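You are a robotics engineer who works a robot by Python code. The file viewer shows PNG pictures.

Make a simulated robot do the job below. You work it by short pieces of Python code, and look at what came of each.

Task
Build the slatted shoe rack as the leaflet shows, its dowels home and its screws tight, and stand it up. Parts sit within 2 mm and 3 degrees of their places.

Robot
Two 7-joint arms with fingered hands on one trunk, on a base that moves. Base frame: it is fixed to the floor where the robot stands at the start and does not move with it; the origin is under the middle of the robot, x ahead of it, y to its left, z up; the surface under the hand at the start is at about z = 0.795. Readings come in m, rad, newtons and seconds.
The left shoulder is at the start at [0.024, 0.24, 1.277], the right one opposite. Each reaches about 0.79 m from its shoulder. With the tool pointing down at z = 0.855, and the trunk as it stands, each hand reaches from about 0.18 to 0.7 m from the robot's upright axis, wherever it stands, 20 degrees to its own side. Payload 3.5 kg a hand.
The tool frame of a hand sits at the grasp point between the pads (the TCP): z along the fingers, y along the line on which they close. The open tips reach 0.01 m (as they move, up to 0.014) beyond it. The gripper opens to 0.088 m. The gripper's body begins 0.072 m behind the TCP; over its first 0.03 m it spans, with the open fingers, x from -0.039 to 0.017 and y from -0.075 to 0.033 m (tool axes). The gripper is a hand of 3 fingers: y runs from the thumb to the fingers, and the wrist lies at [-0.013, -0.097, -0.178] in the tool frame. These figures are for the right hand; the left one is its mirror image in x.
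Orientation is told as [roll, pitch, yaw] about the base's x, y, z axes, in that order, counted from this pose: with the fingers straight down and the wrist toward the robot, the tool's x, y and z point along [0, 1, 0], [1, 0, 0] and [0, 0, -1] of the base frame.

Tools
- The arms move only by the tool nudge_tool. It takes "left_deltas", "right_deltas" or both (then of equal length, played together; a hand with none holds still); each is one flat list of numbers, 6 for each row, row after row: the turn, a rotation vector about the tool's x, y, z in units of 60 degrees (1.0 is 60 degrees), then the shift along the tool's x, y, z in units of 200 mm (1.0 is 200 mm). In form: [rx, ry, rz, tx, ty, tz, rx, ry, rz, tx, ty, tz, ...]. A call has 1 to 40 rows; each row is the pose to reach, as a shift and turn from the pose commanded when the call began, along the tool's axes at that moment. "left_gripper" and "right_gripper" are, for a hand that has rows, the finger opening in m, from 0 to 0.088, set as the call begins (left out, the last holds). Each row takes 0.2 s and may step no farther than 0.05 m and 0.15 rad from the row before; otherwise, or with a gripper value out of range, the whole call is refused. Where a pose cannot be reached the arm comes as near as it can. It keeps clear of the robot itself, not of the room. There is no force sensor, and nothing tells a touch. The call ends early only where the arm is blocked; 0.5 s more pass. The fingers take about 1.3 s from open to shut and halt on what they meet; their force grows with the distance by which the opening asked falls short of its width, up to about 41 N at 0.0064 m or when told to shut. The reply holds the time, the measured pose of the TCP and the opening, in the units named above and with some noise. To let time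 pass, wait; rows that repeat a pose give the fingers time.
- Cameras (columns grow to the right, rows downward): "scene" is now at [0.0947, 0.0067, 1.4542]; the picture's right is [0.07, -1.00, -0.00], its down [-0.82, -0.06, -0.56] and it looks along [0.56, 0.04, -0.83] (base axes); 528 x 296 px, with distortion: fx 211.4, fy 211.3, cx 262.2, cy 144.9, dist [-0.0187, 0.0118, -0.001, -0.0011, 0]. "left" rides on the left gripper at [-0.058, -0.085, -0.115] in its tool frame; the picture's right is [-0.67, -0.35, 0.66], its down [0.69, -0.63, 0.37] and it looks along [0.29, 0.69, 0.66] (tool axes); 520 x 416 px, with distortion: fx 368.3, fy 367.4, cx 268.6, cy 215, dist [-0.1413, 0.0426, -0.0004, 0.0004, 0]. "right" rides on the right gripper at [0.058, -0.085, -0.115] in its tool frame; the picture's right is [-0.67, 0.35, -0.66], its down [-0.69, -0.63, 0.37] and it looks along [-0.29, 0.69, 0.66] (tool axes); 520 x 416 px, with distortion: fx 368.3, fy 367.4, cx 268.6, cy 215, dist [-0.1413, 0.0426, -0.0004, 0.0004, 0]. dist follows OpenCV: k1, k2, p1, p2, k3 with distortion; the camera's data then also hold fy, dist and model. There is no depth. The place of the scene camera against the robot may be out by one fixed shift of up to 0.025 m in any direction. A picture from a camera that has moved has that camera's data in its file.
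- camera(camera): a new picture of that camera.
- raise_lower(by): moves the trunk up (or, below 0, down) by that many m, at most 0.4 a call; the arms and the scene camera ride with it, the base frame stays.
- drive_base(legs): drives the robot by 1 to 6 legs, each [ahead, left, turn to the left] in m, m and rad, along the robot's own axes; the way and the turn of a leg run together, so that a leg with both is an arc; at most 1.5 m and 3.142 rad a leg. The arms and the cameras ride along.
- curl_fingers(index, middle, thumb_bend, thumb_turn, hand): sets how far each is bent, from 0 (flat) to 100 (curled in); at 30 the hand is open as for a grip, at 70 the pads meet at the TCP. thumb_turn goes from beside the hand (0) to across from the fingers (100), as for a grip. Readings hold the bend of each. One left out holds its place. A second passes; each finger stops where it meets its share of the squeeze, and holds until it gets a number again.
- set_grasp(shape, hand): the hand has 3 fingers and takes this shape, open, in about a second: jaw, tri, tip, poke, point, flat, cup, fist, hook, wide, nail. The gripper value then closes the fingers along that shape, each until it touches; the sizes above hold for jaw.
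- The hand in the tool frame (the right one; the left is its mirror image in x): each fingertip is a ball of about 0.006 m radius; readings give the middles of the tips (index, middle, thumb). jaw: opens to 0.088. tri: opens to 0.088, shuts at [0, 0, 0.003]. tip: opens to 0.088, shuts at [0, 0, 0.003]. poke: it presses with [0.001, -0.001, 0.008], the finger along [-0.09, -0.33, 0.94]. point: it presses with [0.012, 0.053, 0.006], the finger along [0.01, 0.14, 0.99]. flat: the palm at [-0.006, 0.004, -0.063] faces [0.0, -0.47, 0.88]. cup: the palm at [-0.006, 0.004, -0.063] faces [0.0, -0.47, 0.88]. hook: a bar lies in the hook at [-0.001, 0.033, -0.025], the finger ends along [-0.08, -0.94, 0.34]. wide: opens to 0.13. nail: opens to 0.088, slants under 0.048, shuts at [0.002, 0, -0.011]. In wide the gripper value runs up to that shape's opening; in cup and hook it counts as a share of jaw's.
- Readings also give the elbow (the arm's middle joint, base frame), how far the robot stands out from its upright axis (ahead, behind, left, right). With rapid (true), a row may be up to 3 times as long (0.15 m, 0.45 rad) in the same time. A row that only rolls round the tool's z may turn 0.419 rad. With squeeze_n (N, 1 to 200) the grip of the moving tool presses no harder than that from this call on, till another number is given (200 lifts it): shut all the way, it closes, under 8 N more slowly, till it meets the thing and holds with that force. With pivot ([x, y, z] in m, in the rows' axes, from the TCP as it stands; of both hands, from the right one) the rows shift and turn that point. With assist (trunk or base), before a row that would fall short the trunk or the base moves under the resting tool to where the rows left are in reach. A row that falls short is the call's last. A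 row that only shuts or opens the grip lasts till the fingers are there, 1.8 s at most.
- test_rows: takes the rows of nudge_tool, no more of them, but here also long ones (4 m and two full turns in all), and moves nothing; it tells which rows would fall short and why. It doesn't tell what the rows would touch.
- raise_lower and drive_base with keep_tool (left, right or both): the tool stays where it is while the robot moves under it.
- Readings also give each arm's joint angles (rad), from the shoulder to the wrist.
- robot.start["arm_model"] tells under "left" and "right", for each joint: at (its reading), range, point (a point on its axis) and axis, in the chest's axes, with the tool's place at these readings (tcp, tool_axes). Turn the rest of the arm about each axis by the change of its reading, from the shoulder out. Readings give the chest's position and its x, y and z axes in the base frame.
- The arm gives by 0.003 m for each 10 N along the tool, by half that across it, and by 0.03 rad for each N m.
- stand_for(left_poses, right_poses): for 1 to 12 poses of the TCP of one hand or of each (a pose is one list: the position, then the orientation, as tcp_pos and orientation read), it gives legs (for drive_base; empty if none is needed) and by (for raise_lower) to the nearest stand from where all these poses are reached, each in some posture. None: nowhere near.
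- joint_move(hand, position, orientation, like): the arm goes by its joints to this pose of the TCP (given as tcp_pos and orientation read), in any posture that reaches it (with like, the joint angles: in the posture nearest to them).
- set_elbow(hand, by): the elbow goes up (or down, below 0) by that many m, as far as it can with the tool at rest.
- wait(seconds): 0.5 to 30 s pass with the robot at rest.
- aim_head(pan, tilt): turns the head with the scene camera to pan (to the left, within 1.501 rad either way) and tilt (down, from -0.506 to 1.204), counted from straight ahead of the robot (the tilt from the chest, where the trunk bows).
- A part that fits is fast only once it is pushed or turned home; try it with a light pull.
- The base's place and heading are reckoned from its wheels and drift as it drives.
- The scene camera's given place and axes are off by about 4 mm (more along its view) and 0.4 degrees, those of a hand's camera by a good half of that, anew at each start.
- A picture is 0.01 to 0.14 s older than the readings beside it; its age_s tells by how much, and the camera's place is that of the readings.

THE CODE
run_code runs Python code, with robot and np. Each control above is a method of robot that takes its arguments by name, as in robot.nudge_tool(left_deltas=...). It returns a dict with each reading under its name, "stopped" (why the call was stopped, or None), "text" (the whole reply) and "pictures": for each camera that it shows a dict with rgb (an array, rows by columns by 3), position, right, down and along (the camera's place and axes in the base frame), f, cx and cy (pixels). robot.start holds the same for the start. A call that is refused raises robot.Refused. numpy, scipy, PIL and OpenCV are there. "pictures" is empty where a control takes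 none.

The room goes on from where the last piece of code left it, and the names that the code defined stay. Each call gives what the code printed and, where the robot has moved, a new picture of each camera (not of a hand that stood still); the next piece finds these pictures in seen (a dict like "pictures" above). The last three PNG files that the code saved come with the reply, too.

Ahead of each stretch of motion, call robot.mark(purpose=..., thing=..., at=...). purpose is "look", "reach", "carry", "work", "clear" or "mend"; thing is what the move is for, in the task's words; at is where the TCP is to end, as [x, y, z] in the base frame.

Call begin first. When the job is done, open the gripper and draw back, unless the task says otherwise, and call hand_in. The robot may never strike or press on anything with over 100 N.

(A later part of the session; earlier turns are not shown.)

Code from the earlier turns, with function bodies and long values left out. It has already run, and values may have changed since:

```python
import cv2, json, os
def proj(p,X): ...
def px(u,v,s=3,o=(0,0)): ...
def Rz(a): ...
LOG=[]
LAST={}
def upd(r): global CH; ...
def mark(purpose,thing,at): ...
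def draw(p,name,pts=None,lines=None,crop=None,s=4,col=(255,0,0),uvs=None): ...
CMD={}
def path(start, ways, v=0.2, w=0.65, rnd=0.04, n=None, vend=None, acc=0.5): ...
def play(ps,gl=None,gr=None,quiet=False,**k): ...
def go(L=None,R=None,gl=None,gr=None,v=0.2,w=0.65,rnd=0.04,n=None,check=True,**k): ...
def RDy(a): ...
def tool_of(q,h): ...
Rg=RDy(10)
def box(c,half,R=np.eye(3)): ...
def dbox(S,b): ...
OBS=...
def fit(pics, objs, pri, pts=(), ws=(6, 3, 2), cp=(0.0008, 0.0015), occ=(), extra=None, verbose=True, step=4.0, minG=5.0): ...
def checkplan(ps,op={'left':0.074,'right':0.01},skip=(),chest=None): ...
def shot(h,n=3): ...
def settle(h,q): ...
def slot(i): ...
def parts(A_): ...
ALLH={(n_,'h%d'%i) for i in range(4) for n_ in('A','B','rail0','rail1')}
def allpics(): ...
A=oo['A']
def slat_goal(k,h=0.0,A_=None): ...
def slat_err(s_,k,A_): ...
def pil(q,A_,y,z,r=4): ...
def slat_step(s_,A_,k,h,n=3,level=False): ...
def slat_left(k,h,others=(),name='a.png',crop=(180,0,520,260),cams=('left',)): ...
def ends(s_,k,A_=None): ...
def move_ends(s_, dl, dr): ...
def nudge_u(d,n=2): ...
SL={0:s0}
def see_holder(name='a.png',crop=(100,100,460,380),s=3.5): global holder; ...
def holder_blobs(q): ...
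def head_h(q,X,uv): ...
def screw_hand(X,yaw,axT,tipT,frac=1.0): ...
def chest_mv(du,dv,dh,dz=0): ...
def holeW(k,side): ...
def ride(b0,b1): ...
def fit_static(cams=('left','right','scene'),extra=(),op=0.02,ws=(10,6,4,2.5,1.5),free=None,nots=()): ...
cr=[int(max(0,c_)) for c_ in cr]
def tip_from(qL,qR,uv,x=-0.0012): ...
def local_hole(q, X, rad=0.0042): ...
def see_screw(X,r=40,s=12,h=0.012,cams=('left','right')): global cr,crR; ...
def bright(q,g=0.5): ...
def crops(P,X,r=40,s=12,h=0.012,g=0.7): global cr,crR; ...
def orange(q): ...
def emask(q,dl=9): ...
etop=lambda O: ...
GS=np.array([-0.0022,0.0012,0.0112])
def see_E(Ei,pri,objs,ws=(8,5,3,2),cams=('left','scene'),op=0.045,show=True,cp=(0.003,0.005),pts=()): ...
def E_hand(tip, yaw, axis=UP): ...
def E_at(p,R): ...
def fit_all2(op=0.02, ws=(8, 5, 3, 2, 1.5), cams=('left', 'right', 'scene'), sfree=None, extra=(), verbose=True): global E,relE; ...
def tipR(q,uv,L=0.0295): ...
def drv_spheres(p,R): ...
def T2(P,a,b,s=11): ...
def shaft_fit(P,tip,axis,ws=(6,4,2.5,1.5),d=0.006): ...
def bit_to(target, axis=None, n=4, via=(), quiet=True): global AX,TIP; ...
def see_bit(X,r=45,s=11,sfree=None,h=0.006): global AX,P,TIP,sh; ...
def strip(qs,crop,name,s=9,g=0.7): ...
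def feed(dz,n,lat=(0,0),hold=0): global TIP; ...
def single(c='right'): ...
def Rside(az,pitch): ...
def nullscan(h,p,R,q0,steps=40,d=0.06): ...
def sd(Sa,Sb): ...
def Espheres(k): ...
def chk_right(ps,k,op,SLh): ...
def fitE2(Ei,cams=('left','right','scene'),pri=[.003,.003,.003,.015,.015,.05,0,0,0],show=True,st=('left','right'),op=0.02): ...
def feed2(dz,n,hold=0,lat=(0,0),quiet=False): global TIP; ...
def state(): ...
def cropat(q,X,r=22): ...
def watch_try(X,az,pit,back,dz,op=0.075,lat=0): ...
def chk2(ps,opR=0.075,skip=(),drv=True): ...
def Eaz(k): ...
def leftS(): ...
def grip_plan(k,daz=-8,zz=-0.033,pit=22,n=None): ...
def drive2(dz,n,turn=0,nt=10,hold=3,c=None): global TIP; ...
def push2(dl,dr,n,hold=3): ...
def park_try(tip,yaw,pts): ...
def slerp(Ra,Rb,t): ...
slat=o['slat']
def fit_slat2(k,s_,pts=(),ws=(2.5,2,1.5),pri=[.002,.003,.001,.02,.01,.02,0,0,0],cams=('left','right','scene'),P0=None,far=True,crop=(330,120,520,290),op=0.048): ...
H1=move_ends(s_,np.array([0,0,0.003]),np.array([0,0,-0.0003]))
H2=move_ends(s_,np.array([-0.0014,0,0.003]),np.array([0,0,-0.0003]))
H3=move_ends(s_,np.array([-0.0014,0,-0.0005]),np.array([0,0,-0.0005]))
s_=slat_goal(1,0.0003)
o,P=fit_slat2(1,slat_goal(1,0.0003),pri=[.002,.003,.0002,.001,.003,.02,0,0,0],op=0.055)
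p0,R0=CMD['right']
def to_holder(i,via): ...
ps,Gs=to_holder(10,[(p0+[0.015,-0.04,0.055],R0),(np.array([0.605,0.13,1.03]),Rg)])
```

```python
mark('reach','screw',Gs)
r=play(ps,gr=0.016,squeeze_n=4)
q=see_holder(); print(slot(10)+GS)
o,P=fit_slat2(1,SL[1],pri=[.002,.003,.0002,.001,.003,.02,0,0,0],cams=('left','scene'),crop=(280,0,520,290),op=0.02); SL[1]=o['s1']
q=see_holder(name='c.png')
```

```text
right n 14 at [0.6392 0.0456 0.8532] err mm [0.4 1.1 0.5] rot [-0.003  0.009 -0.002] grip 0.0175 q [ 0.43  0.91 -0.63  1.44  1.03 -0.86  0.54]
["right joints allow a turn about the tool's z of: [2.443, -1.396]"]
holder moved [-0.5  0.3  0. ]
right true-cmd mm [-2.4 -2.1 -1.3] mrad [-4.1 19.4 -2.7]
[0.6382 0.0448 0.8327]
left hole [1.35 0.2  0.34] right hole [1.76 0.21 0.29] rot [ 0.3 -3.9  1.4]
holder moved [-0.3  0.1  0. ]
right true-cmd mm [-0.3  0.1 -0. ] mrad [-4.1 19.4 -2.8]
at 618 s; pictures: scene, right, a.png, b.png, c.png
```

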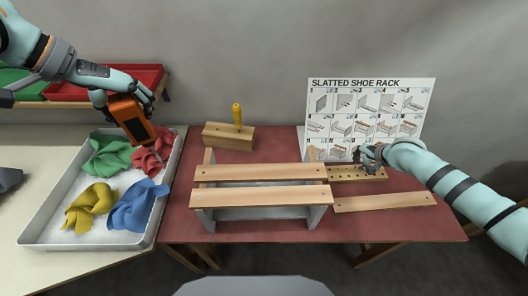

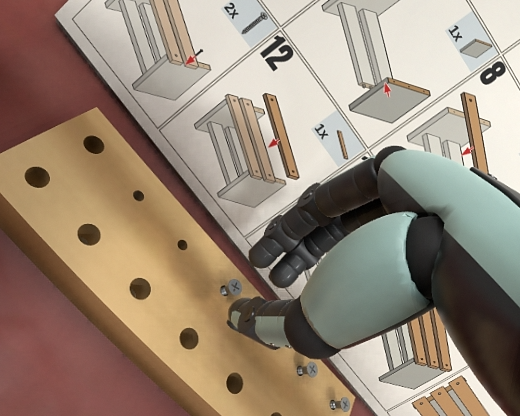

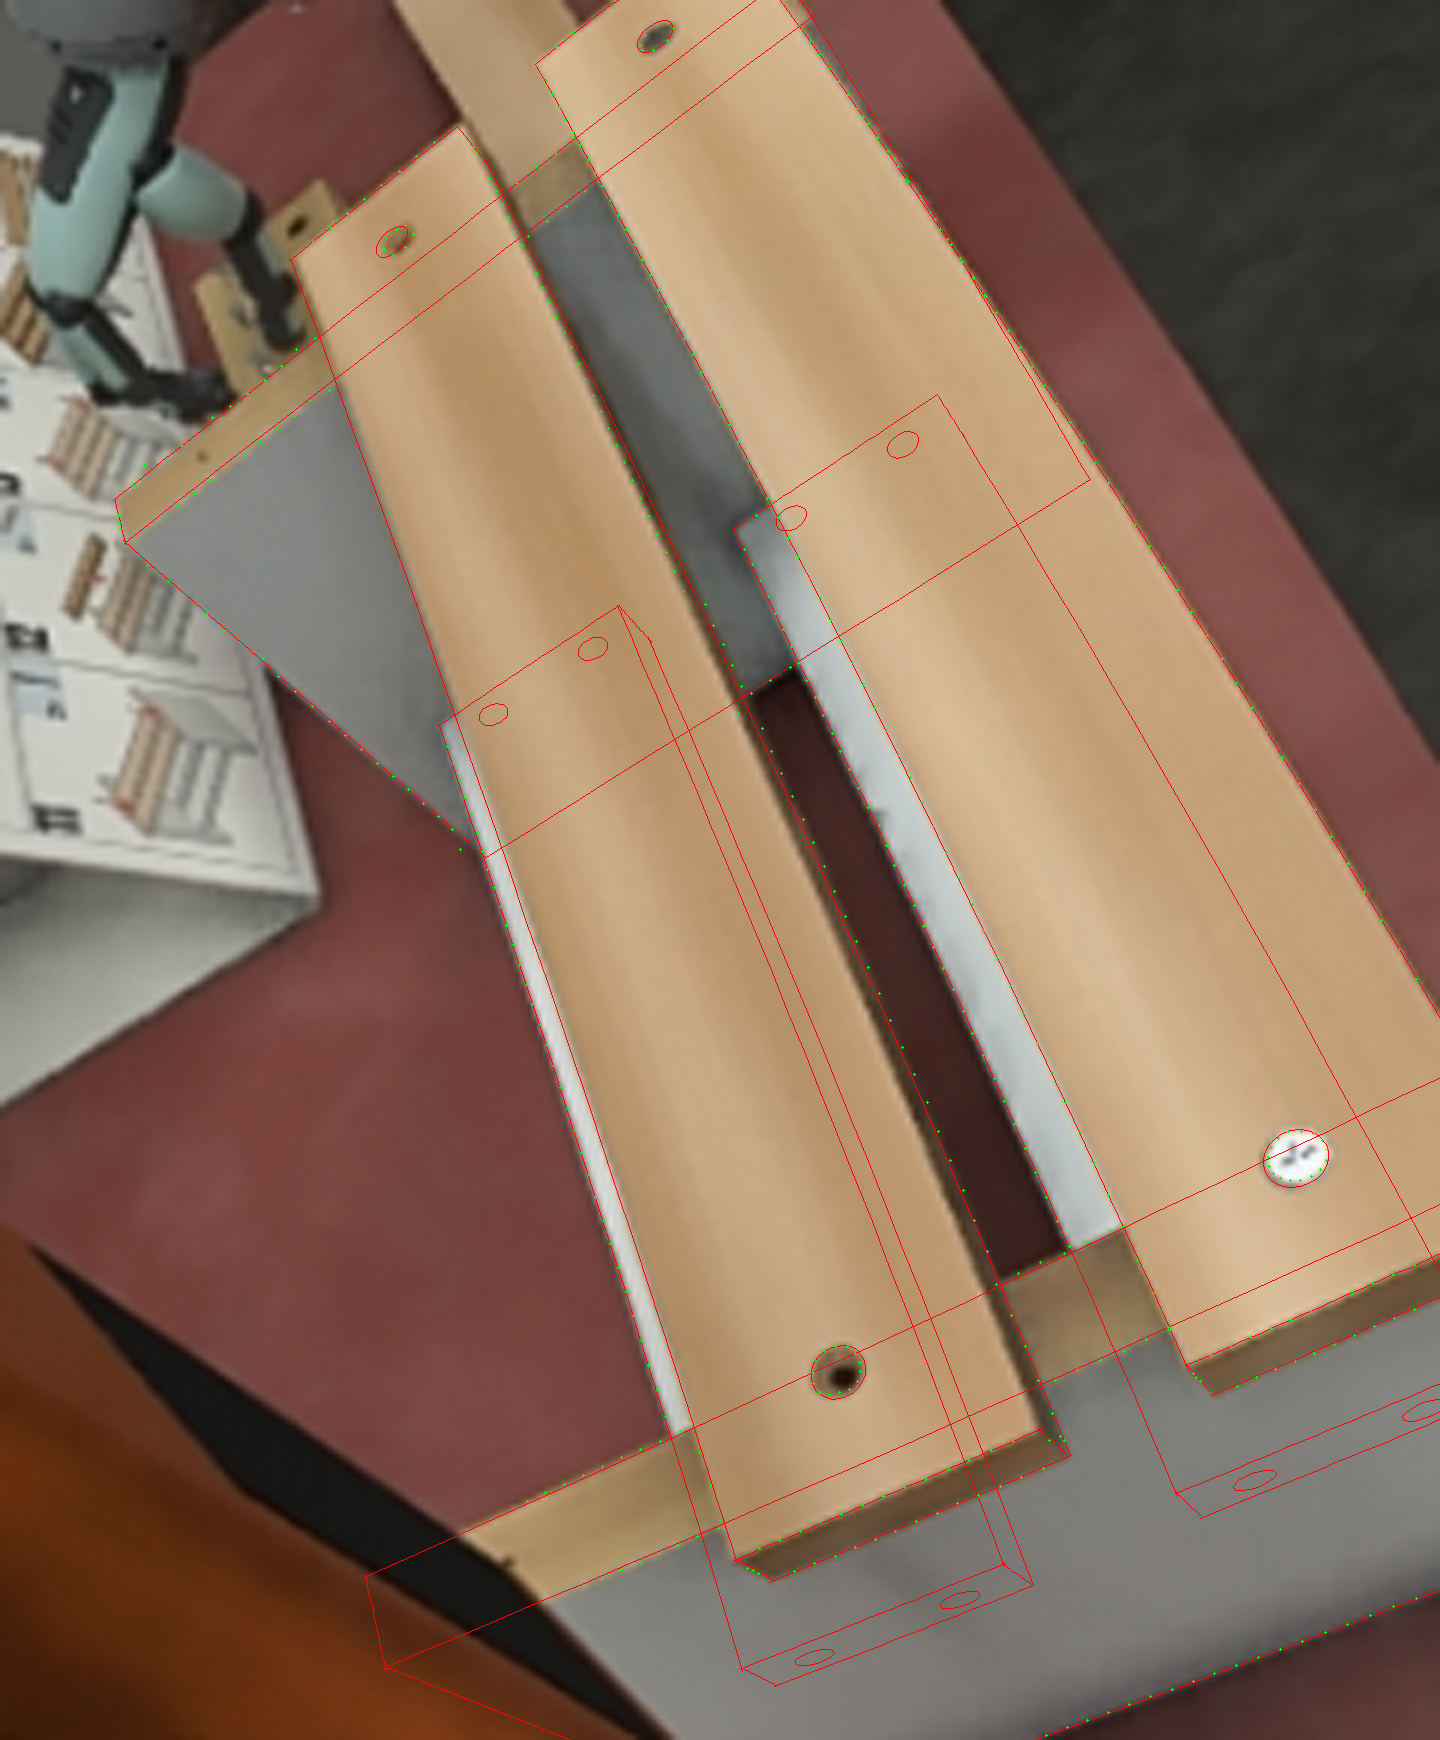

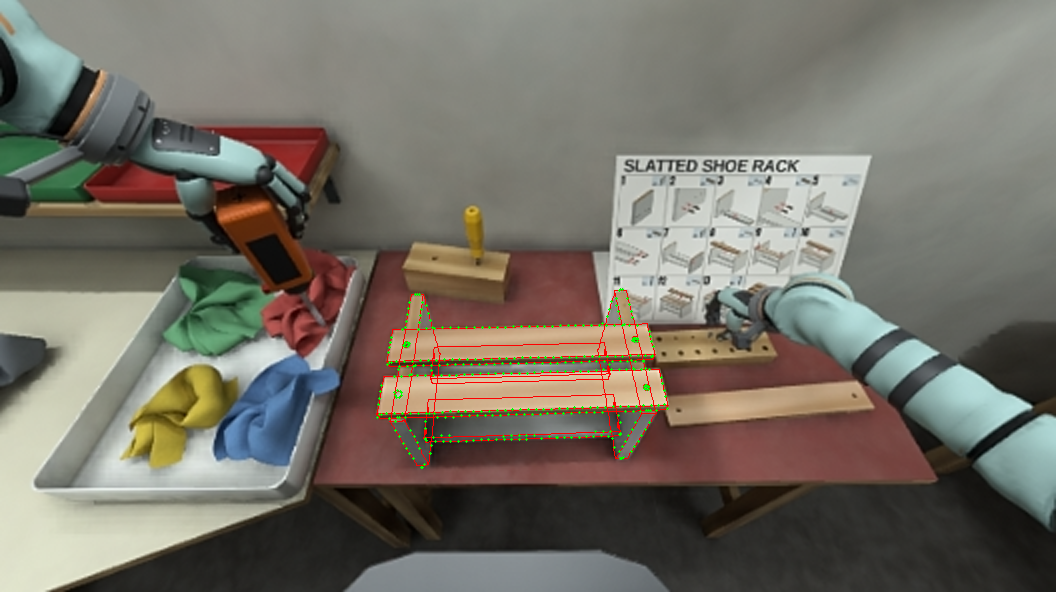

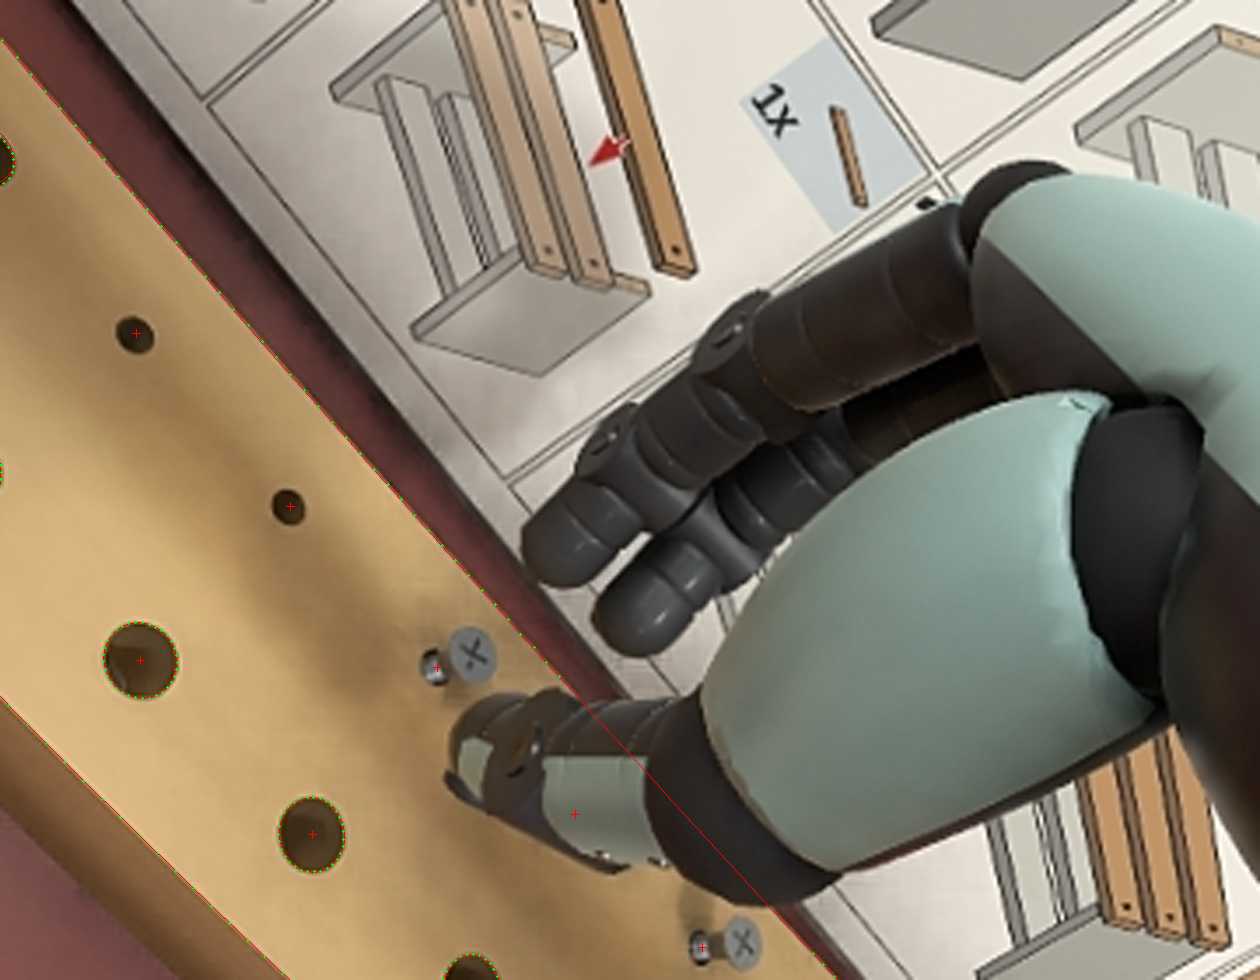

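```python
qL=shot('left',8); qL['cp']=(0.003,0.005); qL['not']=ALLH; qL=emask(qL)
s_=SL[1].copy(); s_.p=s_.p-[0.0008,0,0]
def edge_u(q,k,s_,ys,side):
    # offset across the slat of its top edge at stations ys (mm, + is away from the robot), from the ideal place
    g=slat_goal(k,0.0002); out=[]
    f=cv2.GaussianBlur(q['rgb'].astype(np.float32),(0,0),0.5)
    from scipy.ndimage import map_coordinates
    for y in ys:
        xs=np.arange(-0.004,0.004,0.0001); pr=0
        for dy in np.linspace(-0.008,0.008,9):
            uv=proj(q,g.W(np.c_[side*0.02405+xs,np.full(len(xs),y+dy),np.full(len(xs),0.0069)]))
            pr=pr+np.stack([map_coordinates(f[...,c],[uv[:,1],uv[:,0]],order=3) for c in range(3)],1)
        gr_=np.linalg.norm(np.gradient(pr,axis=0),axis=1); i=np.argmax(gr_); w=np.maximum(gr_-0.6*gr_[i],0)*(np.abs(np.arange(len(xs))-i)<15); out.append(round(float((w@xs)/w.sum()*1e3),2))
    return out
_,P=fit([qL],list(parts(A).values())+[SL[0]],{},ws=(6,4,2.5,1.5),minG=3,verbose=False,occ=[s_,E_at(*CMD['left'])]); q=P[0]
ys=[-0.125,-0.1,-0.05,0,0.05,0.1,0.125,0.162]
for k in(0,1):
    for side in(1,-1): print(k,side,edge_u(q,k,s_,ys,side))
draw(q,'a.png',crop=(320,0,400,56),s=14,pts=[holeW(1,'R'),holeW(0,'R'),holeW(2,'R')-[0,0,0.014]])
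```

```text
0 1 [0.5, 0.45, 0.46, 0.46, 0.48, 0.46, 0.47, 0.53]
code390:13: RuntimeWarning: invalid value encountered in scalar divide
  gr_=np.linalg.norm(np.gradient(pr,axis=0),axis=1); i=np.argmax(gr_); w=np.maximum(gr_-0.6*gr_[i],0)*(np.abs(np.arange(len(xs))-i)<15); out.append(round(float((w@xs)/w.sum()*1e3),2))
0 -1 [1.11, 0.57, 0.47, 0.62, 0.64, 0.63, 0.66, nan]
1 1 [0.05, 0.37, 0.64, 3.84, 0.93, 1.11, 1.34, 1.52]
1 -1 [0.55, 0.53, 0.82, 1.02, 1.29, 1.41, 1.53, 1.72]
at 618 s; pictures: a.png
```

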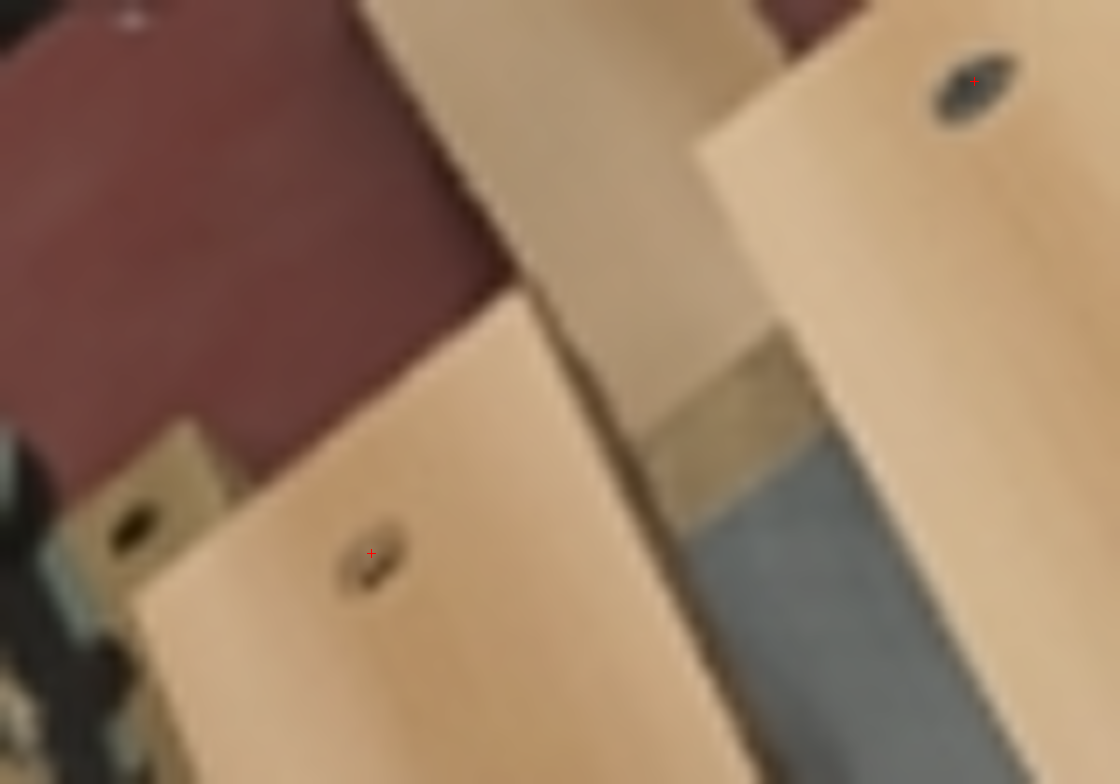

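```python
g=slat_goal(1,0.0002); g.p=g.p+[0.0008,0.0002,0]; g.R=Rz(-0.0045)@g.R; g.name='s1'; SL[1]=g; slat_err(g,1,A)
Gs=slot(10)+GS
r=go(R=[(Gs+[0,0,0.008],Rg),(Gs,Rg)],v=0.06,rnd=0.004)
q=see_holder(crop=(180,180,380,360),s=6); print(((CMD['right'][0]-slot(10)-GS)*1e3).round(1),LAST['right_fingertips'])
```

```text
left hole [1.47 0.22 0.2 ] right hole [0.13 0.18 0.2 ] rot [ 0.   0.  -4.5]
right n 4 at [0.6401 0.0471 0.8345] err mm [2.1 2.2 1.8] rot [-0.004  0.009 -0.001] grip 0.0175 q [ 0.43  0.87 -0.65  1.38  1.   -0.82  0.5 ]
["right joints allow a turn about the tool's z of: [2.269, -1.222]"]
holder moved [-0.2  0.1  0. ]
right true-cmd mm [-0.7  0.1  0.9] mrad [-5.  18.7 -0.2]
[-0.5 -0.   0.9] [[0.0048, 0.0139, 0.0034], [-0.0094, 0.0138, 0.0028], [-0.0009, -0.014, 0.0024]]
at 619 s; pictures: scene, right, a.png
```

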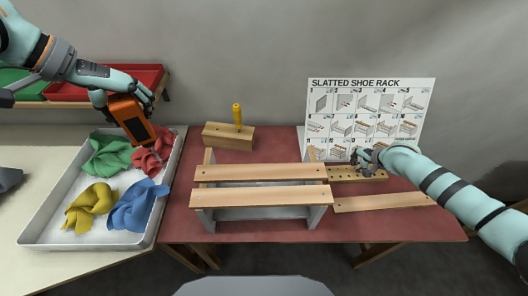

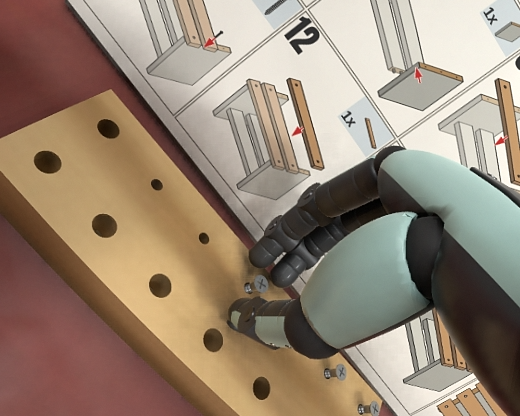

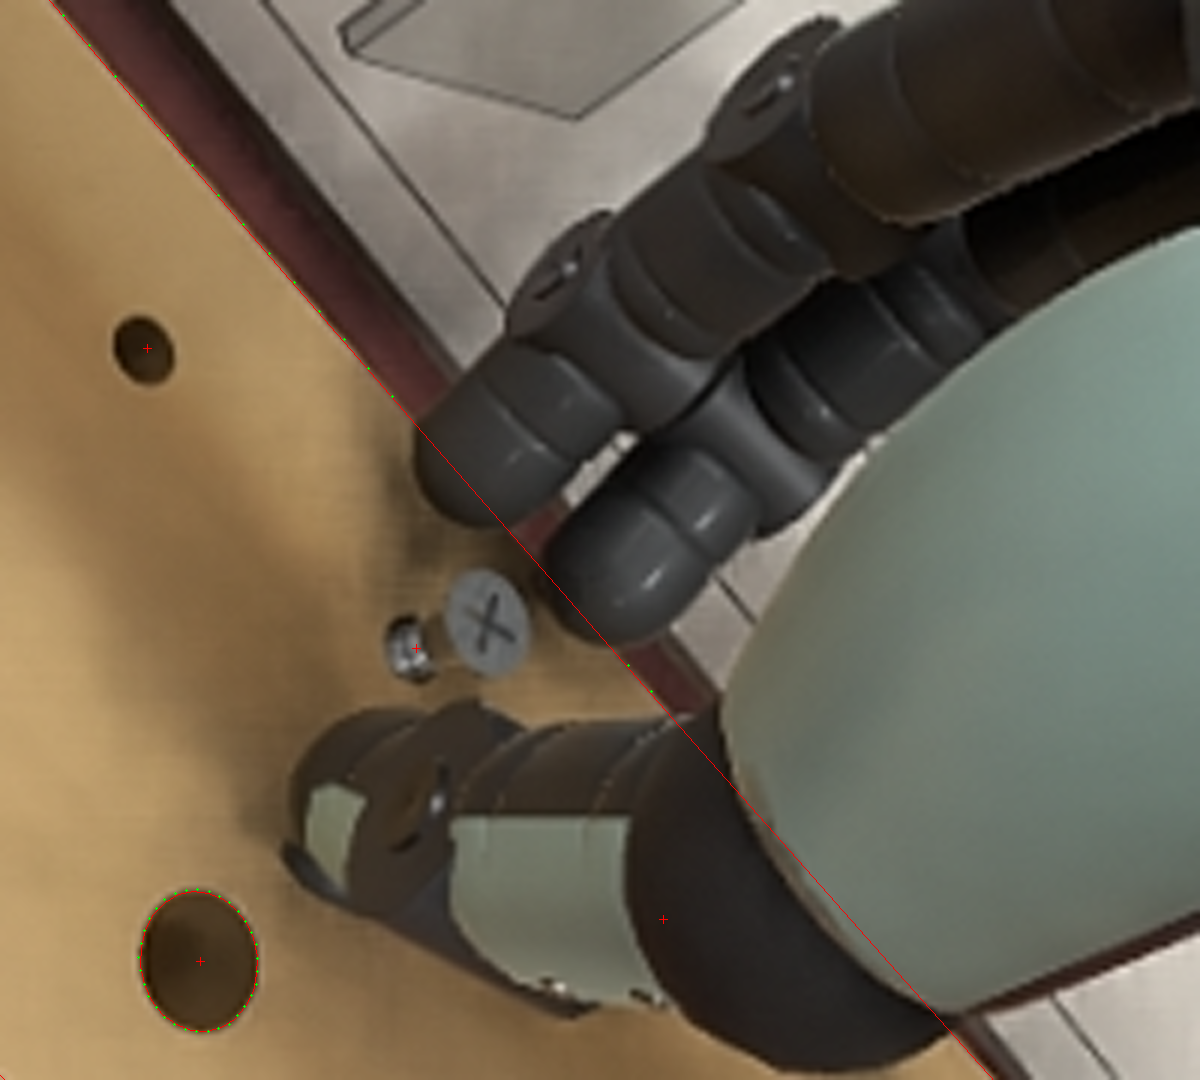

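```python
Gs=slot(10)+GS
r=play({'right':[(Gs,Rg)]},quiet=True)
r=play({'right':[CMD['right']]},gr=0.0012,squeeze_n=4); print(LAST['right_fingertips'],LAST['right_bend'])
q1=shot('right',3)
r=upd(robot.curl_fingers(index=70,middle=70,thumb_bend=70,hand='right')); print(LAST['right_fingertips'],LAST['right_bend'])
q2=shot('right',3); strip([q1,q2],(215,235,315,335),'a.png',s=7)
```

```text
["right joints allow a turn about the tool's z of: [2.269, -1.222]"]
right n 1 at [0.6402 0.0472 0.8336] err mm [2.5 2.2 0.9] rot [-0.004  0.009 -0.001] grip 0.0 q [ 0.43  0.87 -0.65  1.38  1.   -0.81  0.5 ]
["right joints allow a turn about the tool's z of: [2.269, -1.222]"]
[[0.0055, 0.0024, 0.0033], [-0.0109, 0.0025, 0.0028], [0.0014, -0.0032, 0.0022]] [71.0, 71.0, 71.0, 100.0]
[[0.0053, 0.0027, 0.0036], [-0.0109, 0.0025, 0.0028], [-0.0003, -0.006, 0.0027]] [68.0, 71.0, 70.0, 100.0]
at 623 s; pictures: scene, right, a.png
```

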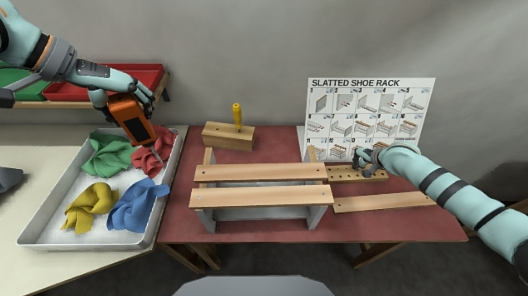

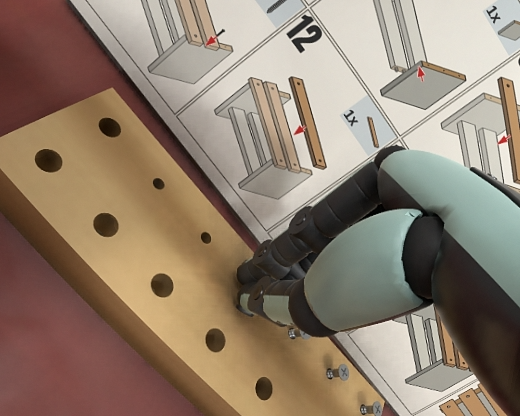

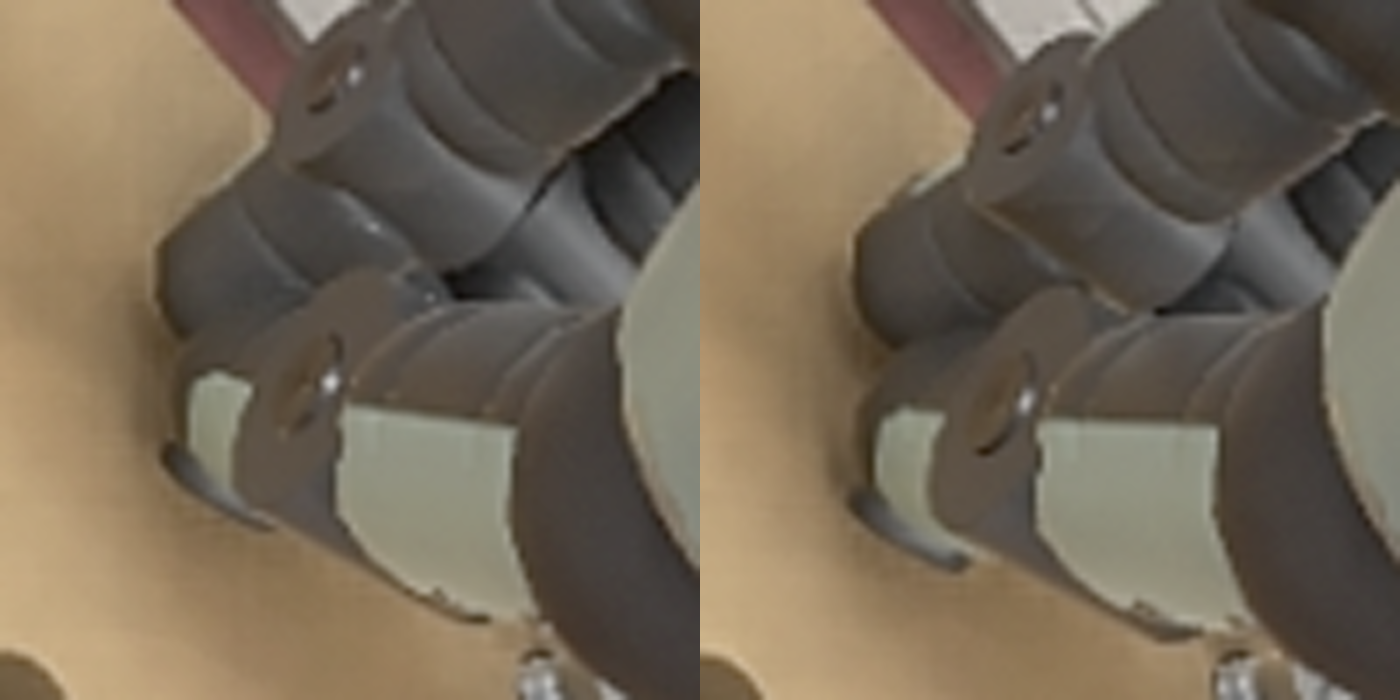

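```python
for r in LOG:
    if 509<r['clock']<519: print(round(r['clock'],1),r['right_bend'],(np.array(r['right_fingertips'])*1e3).round(1).tolist())
XL=holeW(1,'L')+[0.001,0,0]; XR=holeW(1,'R')
mark('carry','screw',XL+[0,0,0.015])
p0,R0=CMD['right']
r=play({'right':path((p0,R0),[(p0+[0,0,0.036],R0)],n=6)}); print(LAST['right_fingertips'],LAST['right_bend'])
q=shot('right',4); draw(bright(q,0.8),'a.png',crop=(150,220,310,360),s=7)
```

```text
509.7 [63.0, 63.0, 63.0, 100.0] [[5.1, 13.7, 3.0], [-8.6, 13.4, 3.1], [-0.3, -13.8, 1.9]]
511.2 [71.0, 70.0, 72.0, 100.0] [[5.4, 3.5, 1.9], [-8.8, 5.9, 2.2], [0.6, -4.1, 2.1]]
512.5 [70.0, 70.0, 69.0, 100.0] [[4.9, 6.0, 3.5], [-8.8, 5.9, 2.2], [-0.3, -8.9, 2.5]]
514.9 [69.0, 70.0, 70.0, 100.0] [[5.1, 6.1, 4.3], [-8.8, 5.9, 2.2], [0.1, -7.0, 2.3]]
518.6 [69.0, 70.0, 70.0, 100.0] [[5.1, 6.1, 4.3], [-8.8, 5.9, 2.2], [0.0, -6.9, 1.9]]
right n 6 at [0.6396 0.0475 0.8706] err mm [1.8 2.5 1.9] rot [-0.004  0.009 -0.001] grip 0.0005 q [ 0.44  0.93 -0.62  1.49  1.05 -0.91  0.57]
["right joints allow a turn about the tool's z of: [2.443, -1.396]"]
[[0.006, 0.008, 0.0043], [-0.0103, 0.0066, 0.0039], [0.0006, -0.0064, 0.0031]] [67.0, 69.0, 70.0, 100.0]
at 626 s; pictures: scene, right, a.png
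```

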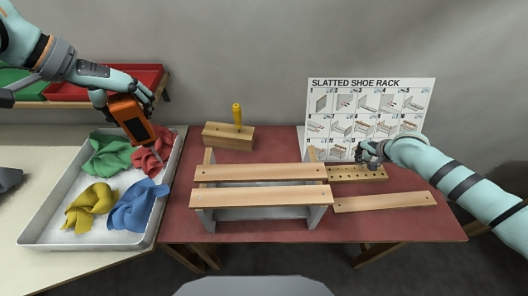

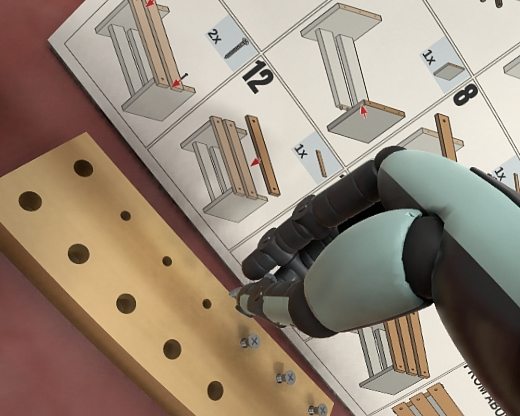

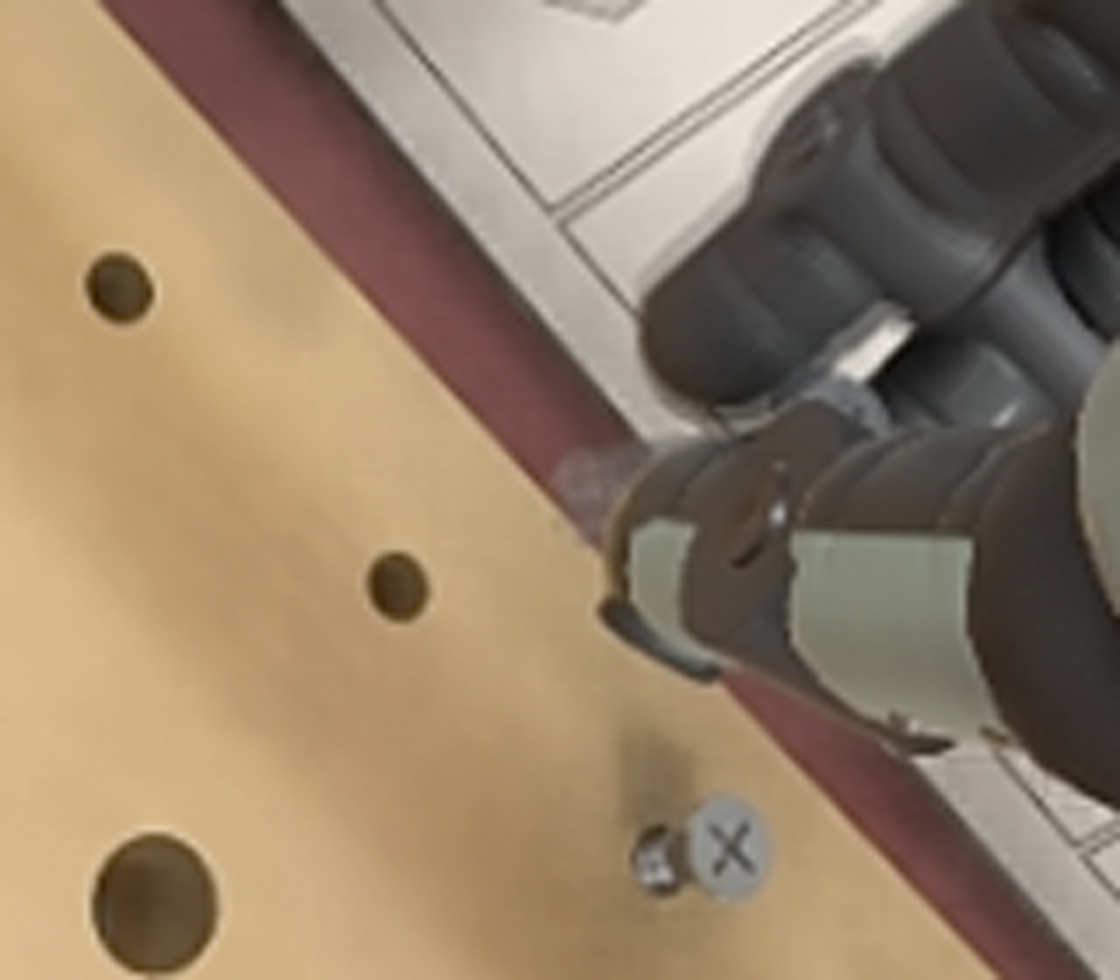

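```python
qs_=[shot('right',1) for i in range(3)]; strip(qs_,(190,245,290,335),'a.png',s=5,g=0.8)
print(LAST['right_fingertips'],LAST['right_bend'])
q=qs_[-1]; t=tool_of(q,'right'); print(proj(q,np.array([t[0]+t[1]@[-0.0025,0,0.0275],t[0]+t[1]@[-0.0025,0,-0.0025]])))
qL=shot('left',4); u=proj(qL,t[0][None])[0]; draw(qL,'b.png',crop=(int(u[0])-30,max(0,int(u[1])-25),int(u[0])+30,int(u[1])+35),s=12)
```

```text
[[0.006, 0.008, 0.0043], [-0.0103, 0.0066, 0.0039], [0.0006, -0.0064, 0.0031]] [67.0, 69.0, 70.0, 100.0]
[[227.7528 300.7278]
 [269.7627 285.5905]]
at 626 s; pictures: a.png, b.png
```

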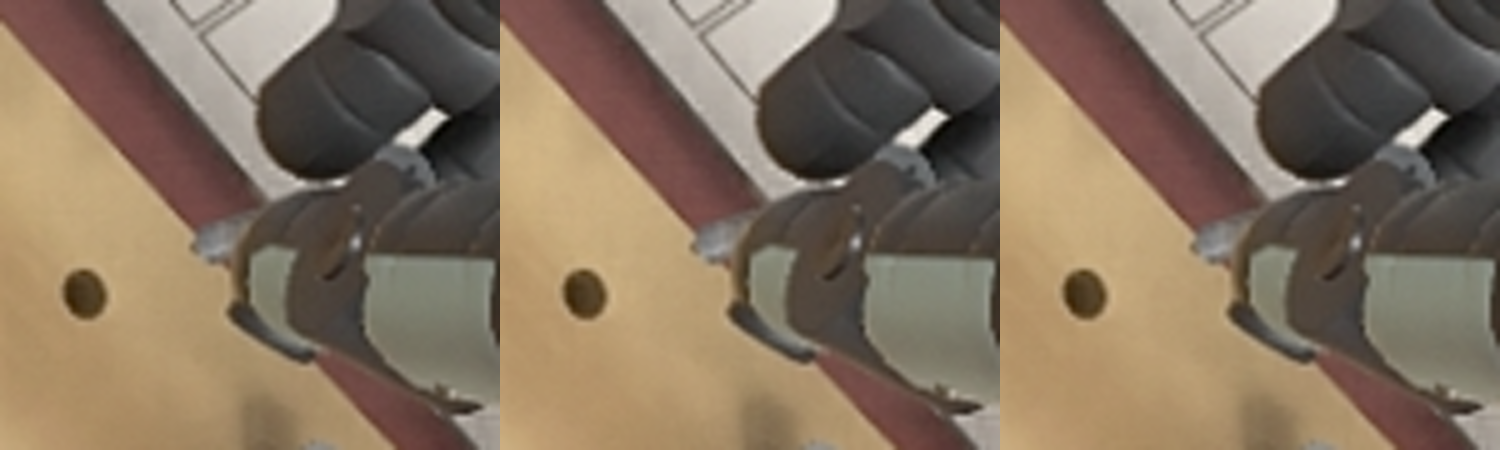

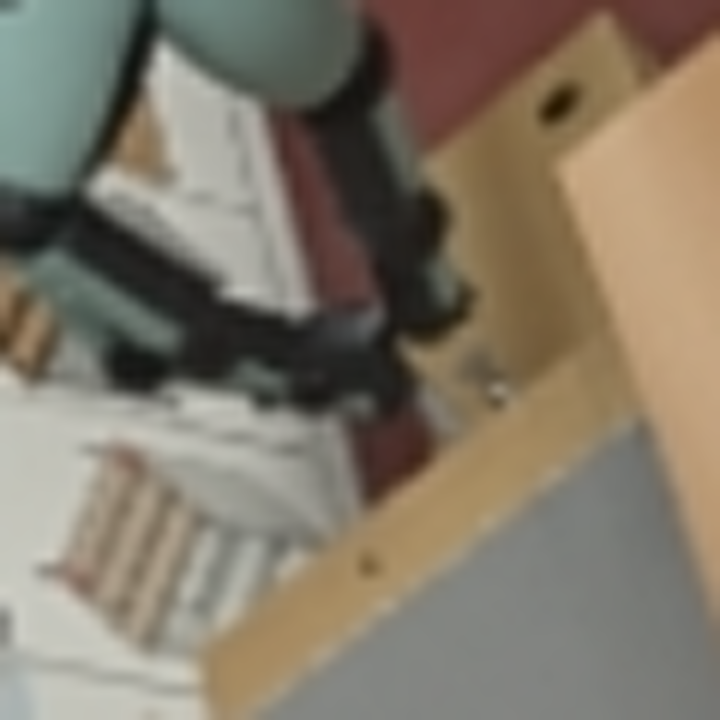

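```python
tT=np.array([-0.002,0.0045,0.029]); XR=SL[1].W([0,-0.149,0.0069]); XL=SL[1].W([0,0.149,0.0069]); print(XR,XL)
Rr=RDy(55); hov=(XR+[0,0,0.009]-Rr@tT,Rr); p0,R0=CMD['right']
ps={'right':path(CMD['right'],[(np.array([0.615,0.075,1.0]),slerp(R0,Rr,0.35)),(hov[0]+[0.012,-0.03,0.022],slerp(R0,Rr,0.9)),hov],v=0.15,rnd=0.04)}
checkplan(ps,op={'left':0.04,'right':0.004})
print([int(min(dbox(np.array([np.r_[p+R@tT,0.002]]),b).min() for b in OBS.values())*1e3) for p,R in ps['right']])
mark('carry','screw to the middle slat, right hole',hov[0]-[0,0,0.022])
r=play(ps); print(LAST['right_fingertips'],LAST['right_bend'])
P=see_screw(XR,r=30,s=14)
```

```text
[0.5355 0.2274 0.9789] [0.5285 0.5254 0.9794]
right ik err 0.0001 max dq [0.03 0.05 0.03 0.07 0.09 0.04 0.03] end [ 0.63  1.07 -0.7   2.13  1.52 -1.23  0.39] [(28, 'ho'), (43, 'ho'), (68, 'ho'), (95, 'ho'), (104, 'tr'), (105, 'tr'), (105, 'tr'), (87, 's1'), (65, 's1'), (51, 's1'), (47, 's1'), (40, 's1'), (31, 's1'), (28, 's1')]
every row is in reach
[6, 22, 47, 74, 101, 123, 118, 92, 66, 43, 29, 18, 9, 6]
right n 14 at [0.5363 0.227  1.0199] err mm [5.  2.1 3. ] rot [-0.002  0.009 -0.001] grip 0.0003 q [ 0.64  1.06 -0.7   2.11  1.54 -1.25  0.39]
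["right joints allow a turn about the tool's z of: [1.571, -4.538]"]
[[0.0043, 0.0077, 0.0041], [-0.0103, 0.0066, 0.0039], [0.0006, -0.0064, 0.0031]] [66.0, 69.0, 70.0, 100.0]
left true-cmd mm [ 1.1  0.1 -0.4] mrad [-15.1  -0.9   3.7]
right true-cmd mm [3.  0.5 4.1] mrad [ 1.1  5.1 -1.1]
at 631 s; pictures: scene, right, a.png, b.png
```

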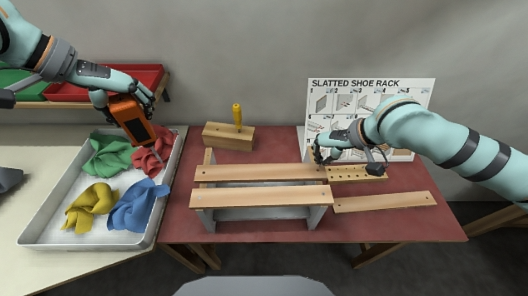

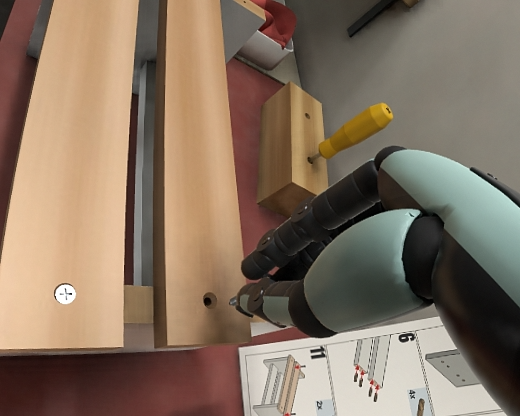

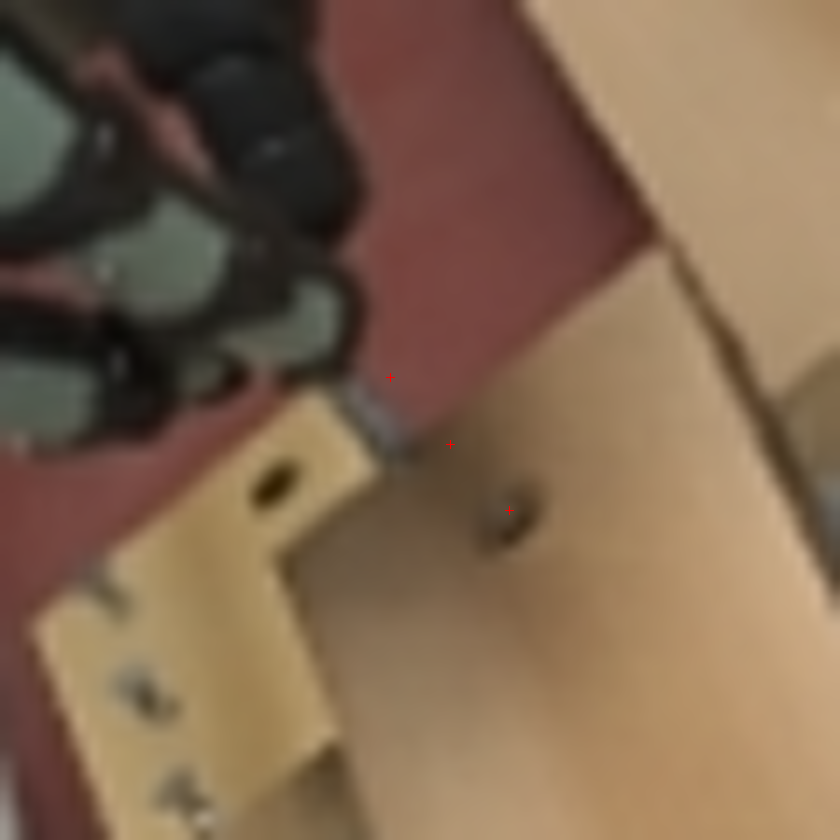

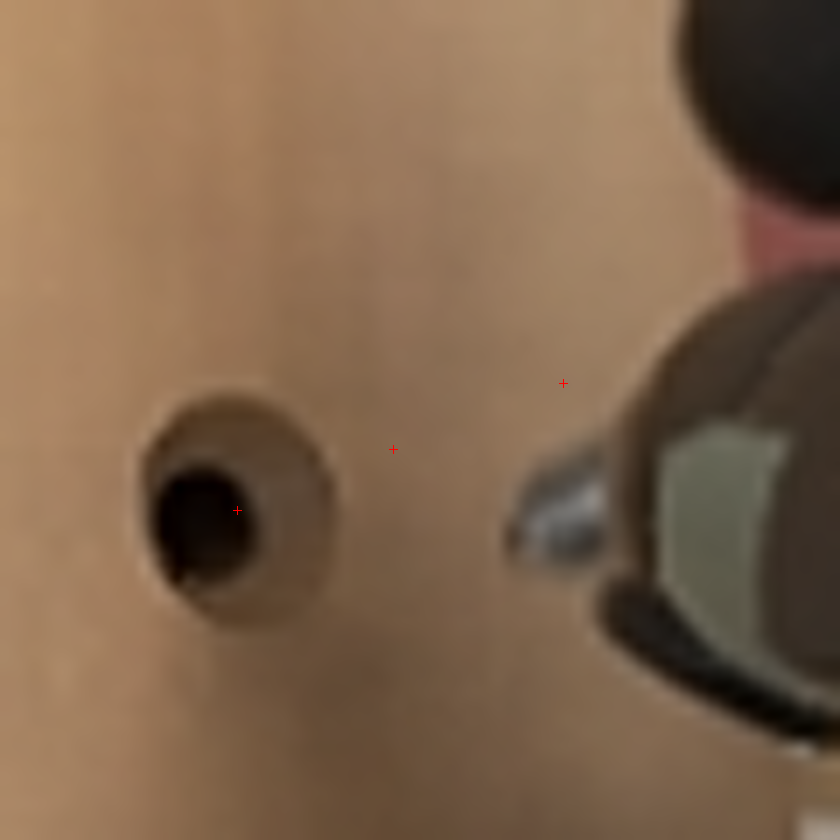

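```python
tp=T2(P,(405,466),(510,540),s=14); t=tool_of(P[1],'right'); print(tp,(tp[0]-t[0])@t[1],tp[0]-XR)
print(tipR(P[1],px(510,540,s=14,o=crR[:2])))
hl=local_hole(P[1],XR); print(hl-XR)
for hd_ in([-0.0025,0,0.006],[-0.002,0.006,0.006]): print((proj(P[0],(t[0]+t[1]@hd_)[None])[0]-cr[:2]+0.5)*14)
draw(bright(P[1],0.6),'a.png',crop=(215,255,295,325),s=12)
```

```text
(array([0.5406, 0.2247, 0.9884]), [0.0, 0.0]) [-0.0058  0.0031  0.0327] [ 0.0051 -0.0027  0.0094]
(array([0.5367, 0.2234, 0.9937]), array([-0.0033, -0.0002,  0.0274]))
[ 0.0002 -0.      0.    ]
[277.5484 251.8514]
[261.6425 302.7872]
at 631 s; pictures: a.png
```

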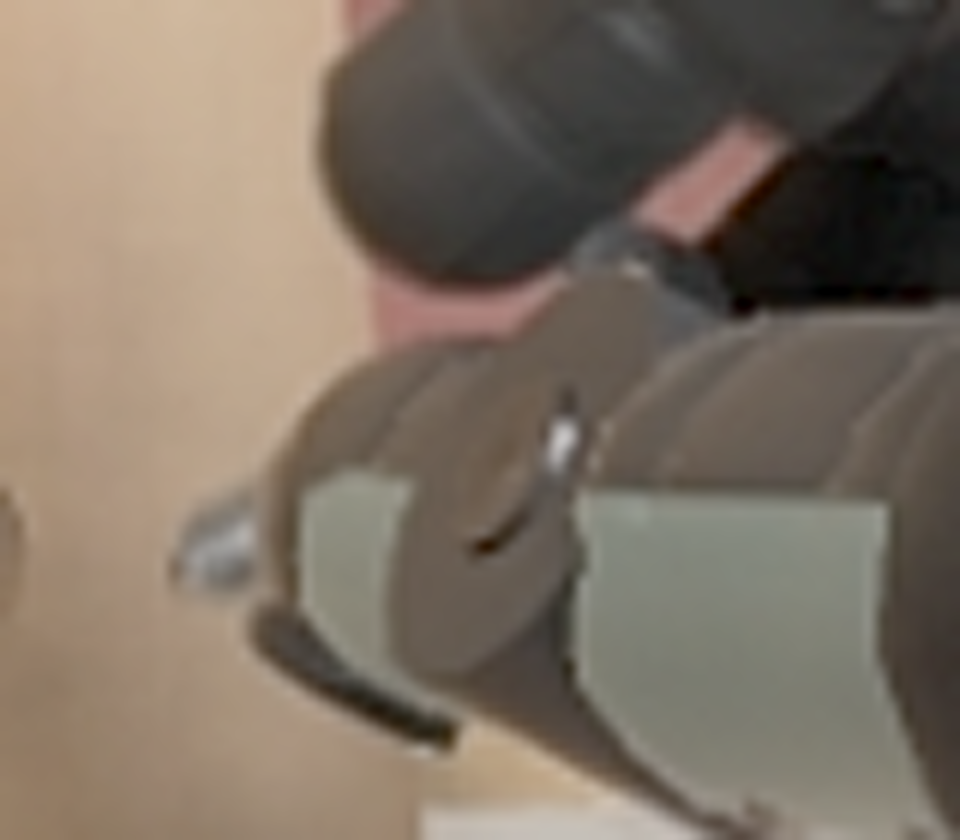

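```python
tp=T2(P,(407,458),(510,540),s=14); tT=(tp[0]-t[0])@t[1]; print(tT)
p0,R0=CMD['right']; d=XR+[0,0,0.0005]-tp[0]
r=play({'right':path((p0,R0),[(p0+[d[0],d[1],d[2]*0.45],R0),(p0+d,R0)],n=5,rnd=0.003)}); print(LAST['right_fingertips'],LAST['right_bend'])
P=see_screw(XR,r=30,s=14)
```

```text
[-0.0054  0.0027  0.0321]
right n 5 at [0.531  0.2294 1.0088] err mm [ 1.3  1.  -2.8] rot [-0.002  0.009 -0.001] grip 0.0013 q [ 0.62  1.05 -0.71  2.12  1.5  -1.23  0.39]
["right joints allow a turn about the tool's z of: [1.396, -4.538]"]
[[0.0053, 0.0088, 0.0049], [-0.0103, 0.0066, 0.0039], [0.0006, -0.0064, 0.0031]] [65.0, 69.0, 70.0, 100.0]
left true-cmd mm [-0.   0.   0.1] mrad [-15.   -0.9   3.7]
right true-cmd mm [-0.2 -0.1 -1.4] mrad [-0.5  5.6 -1.2]
at 633 s; pictures: scene, right, a.png, b.png
```

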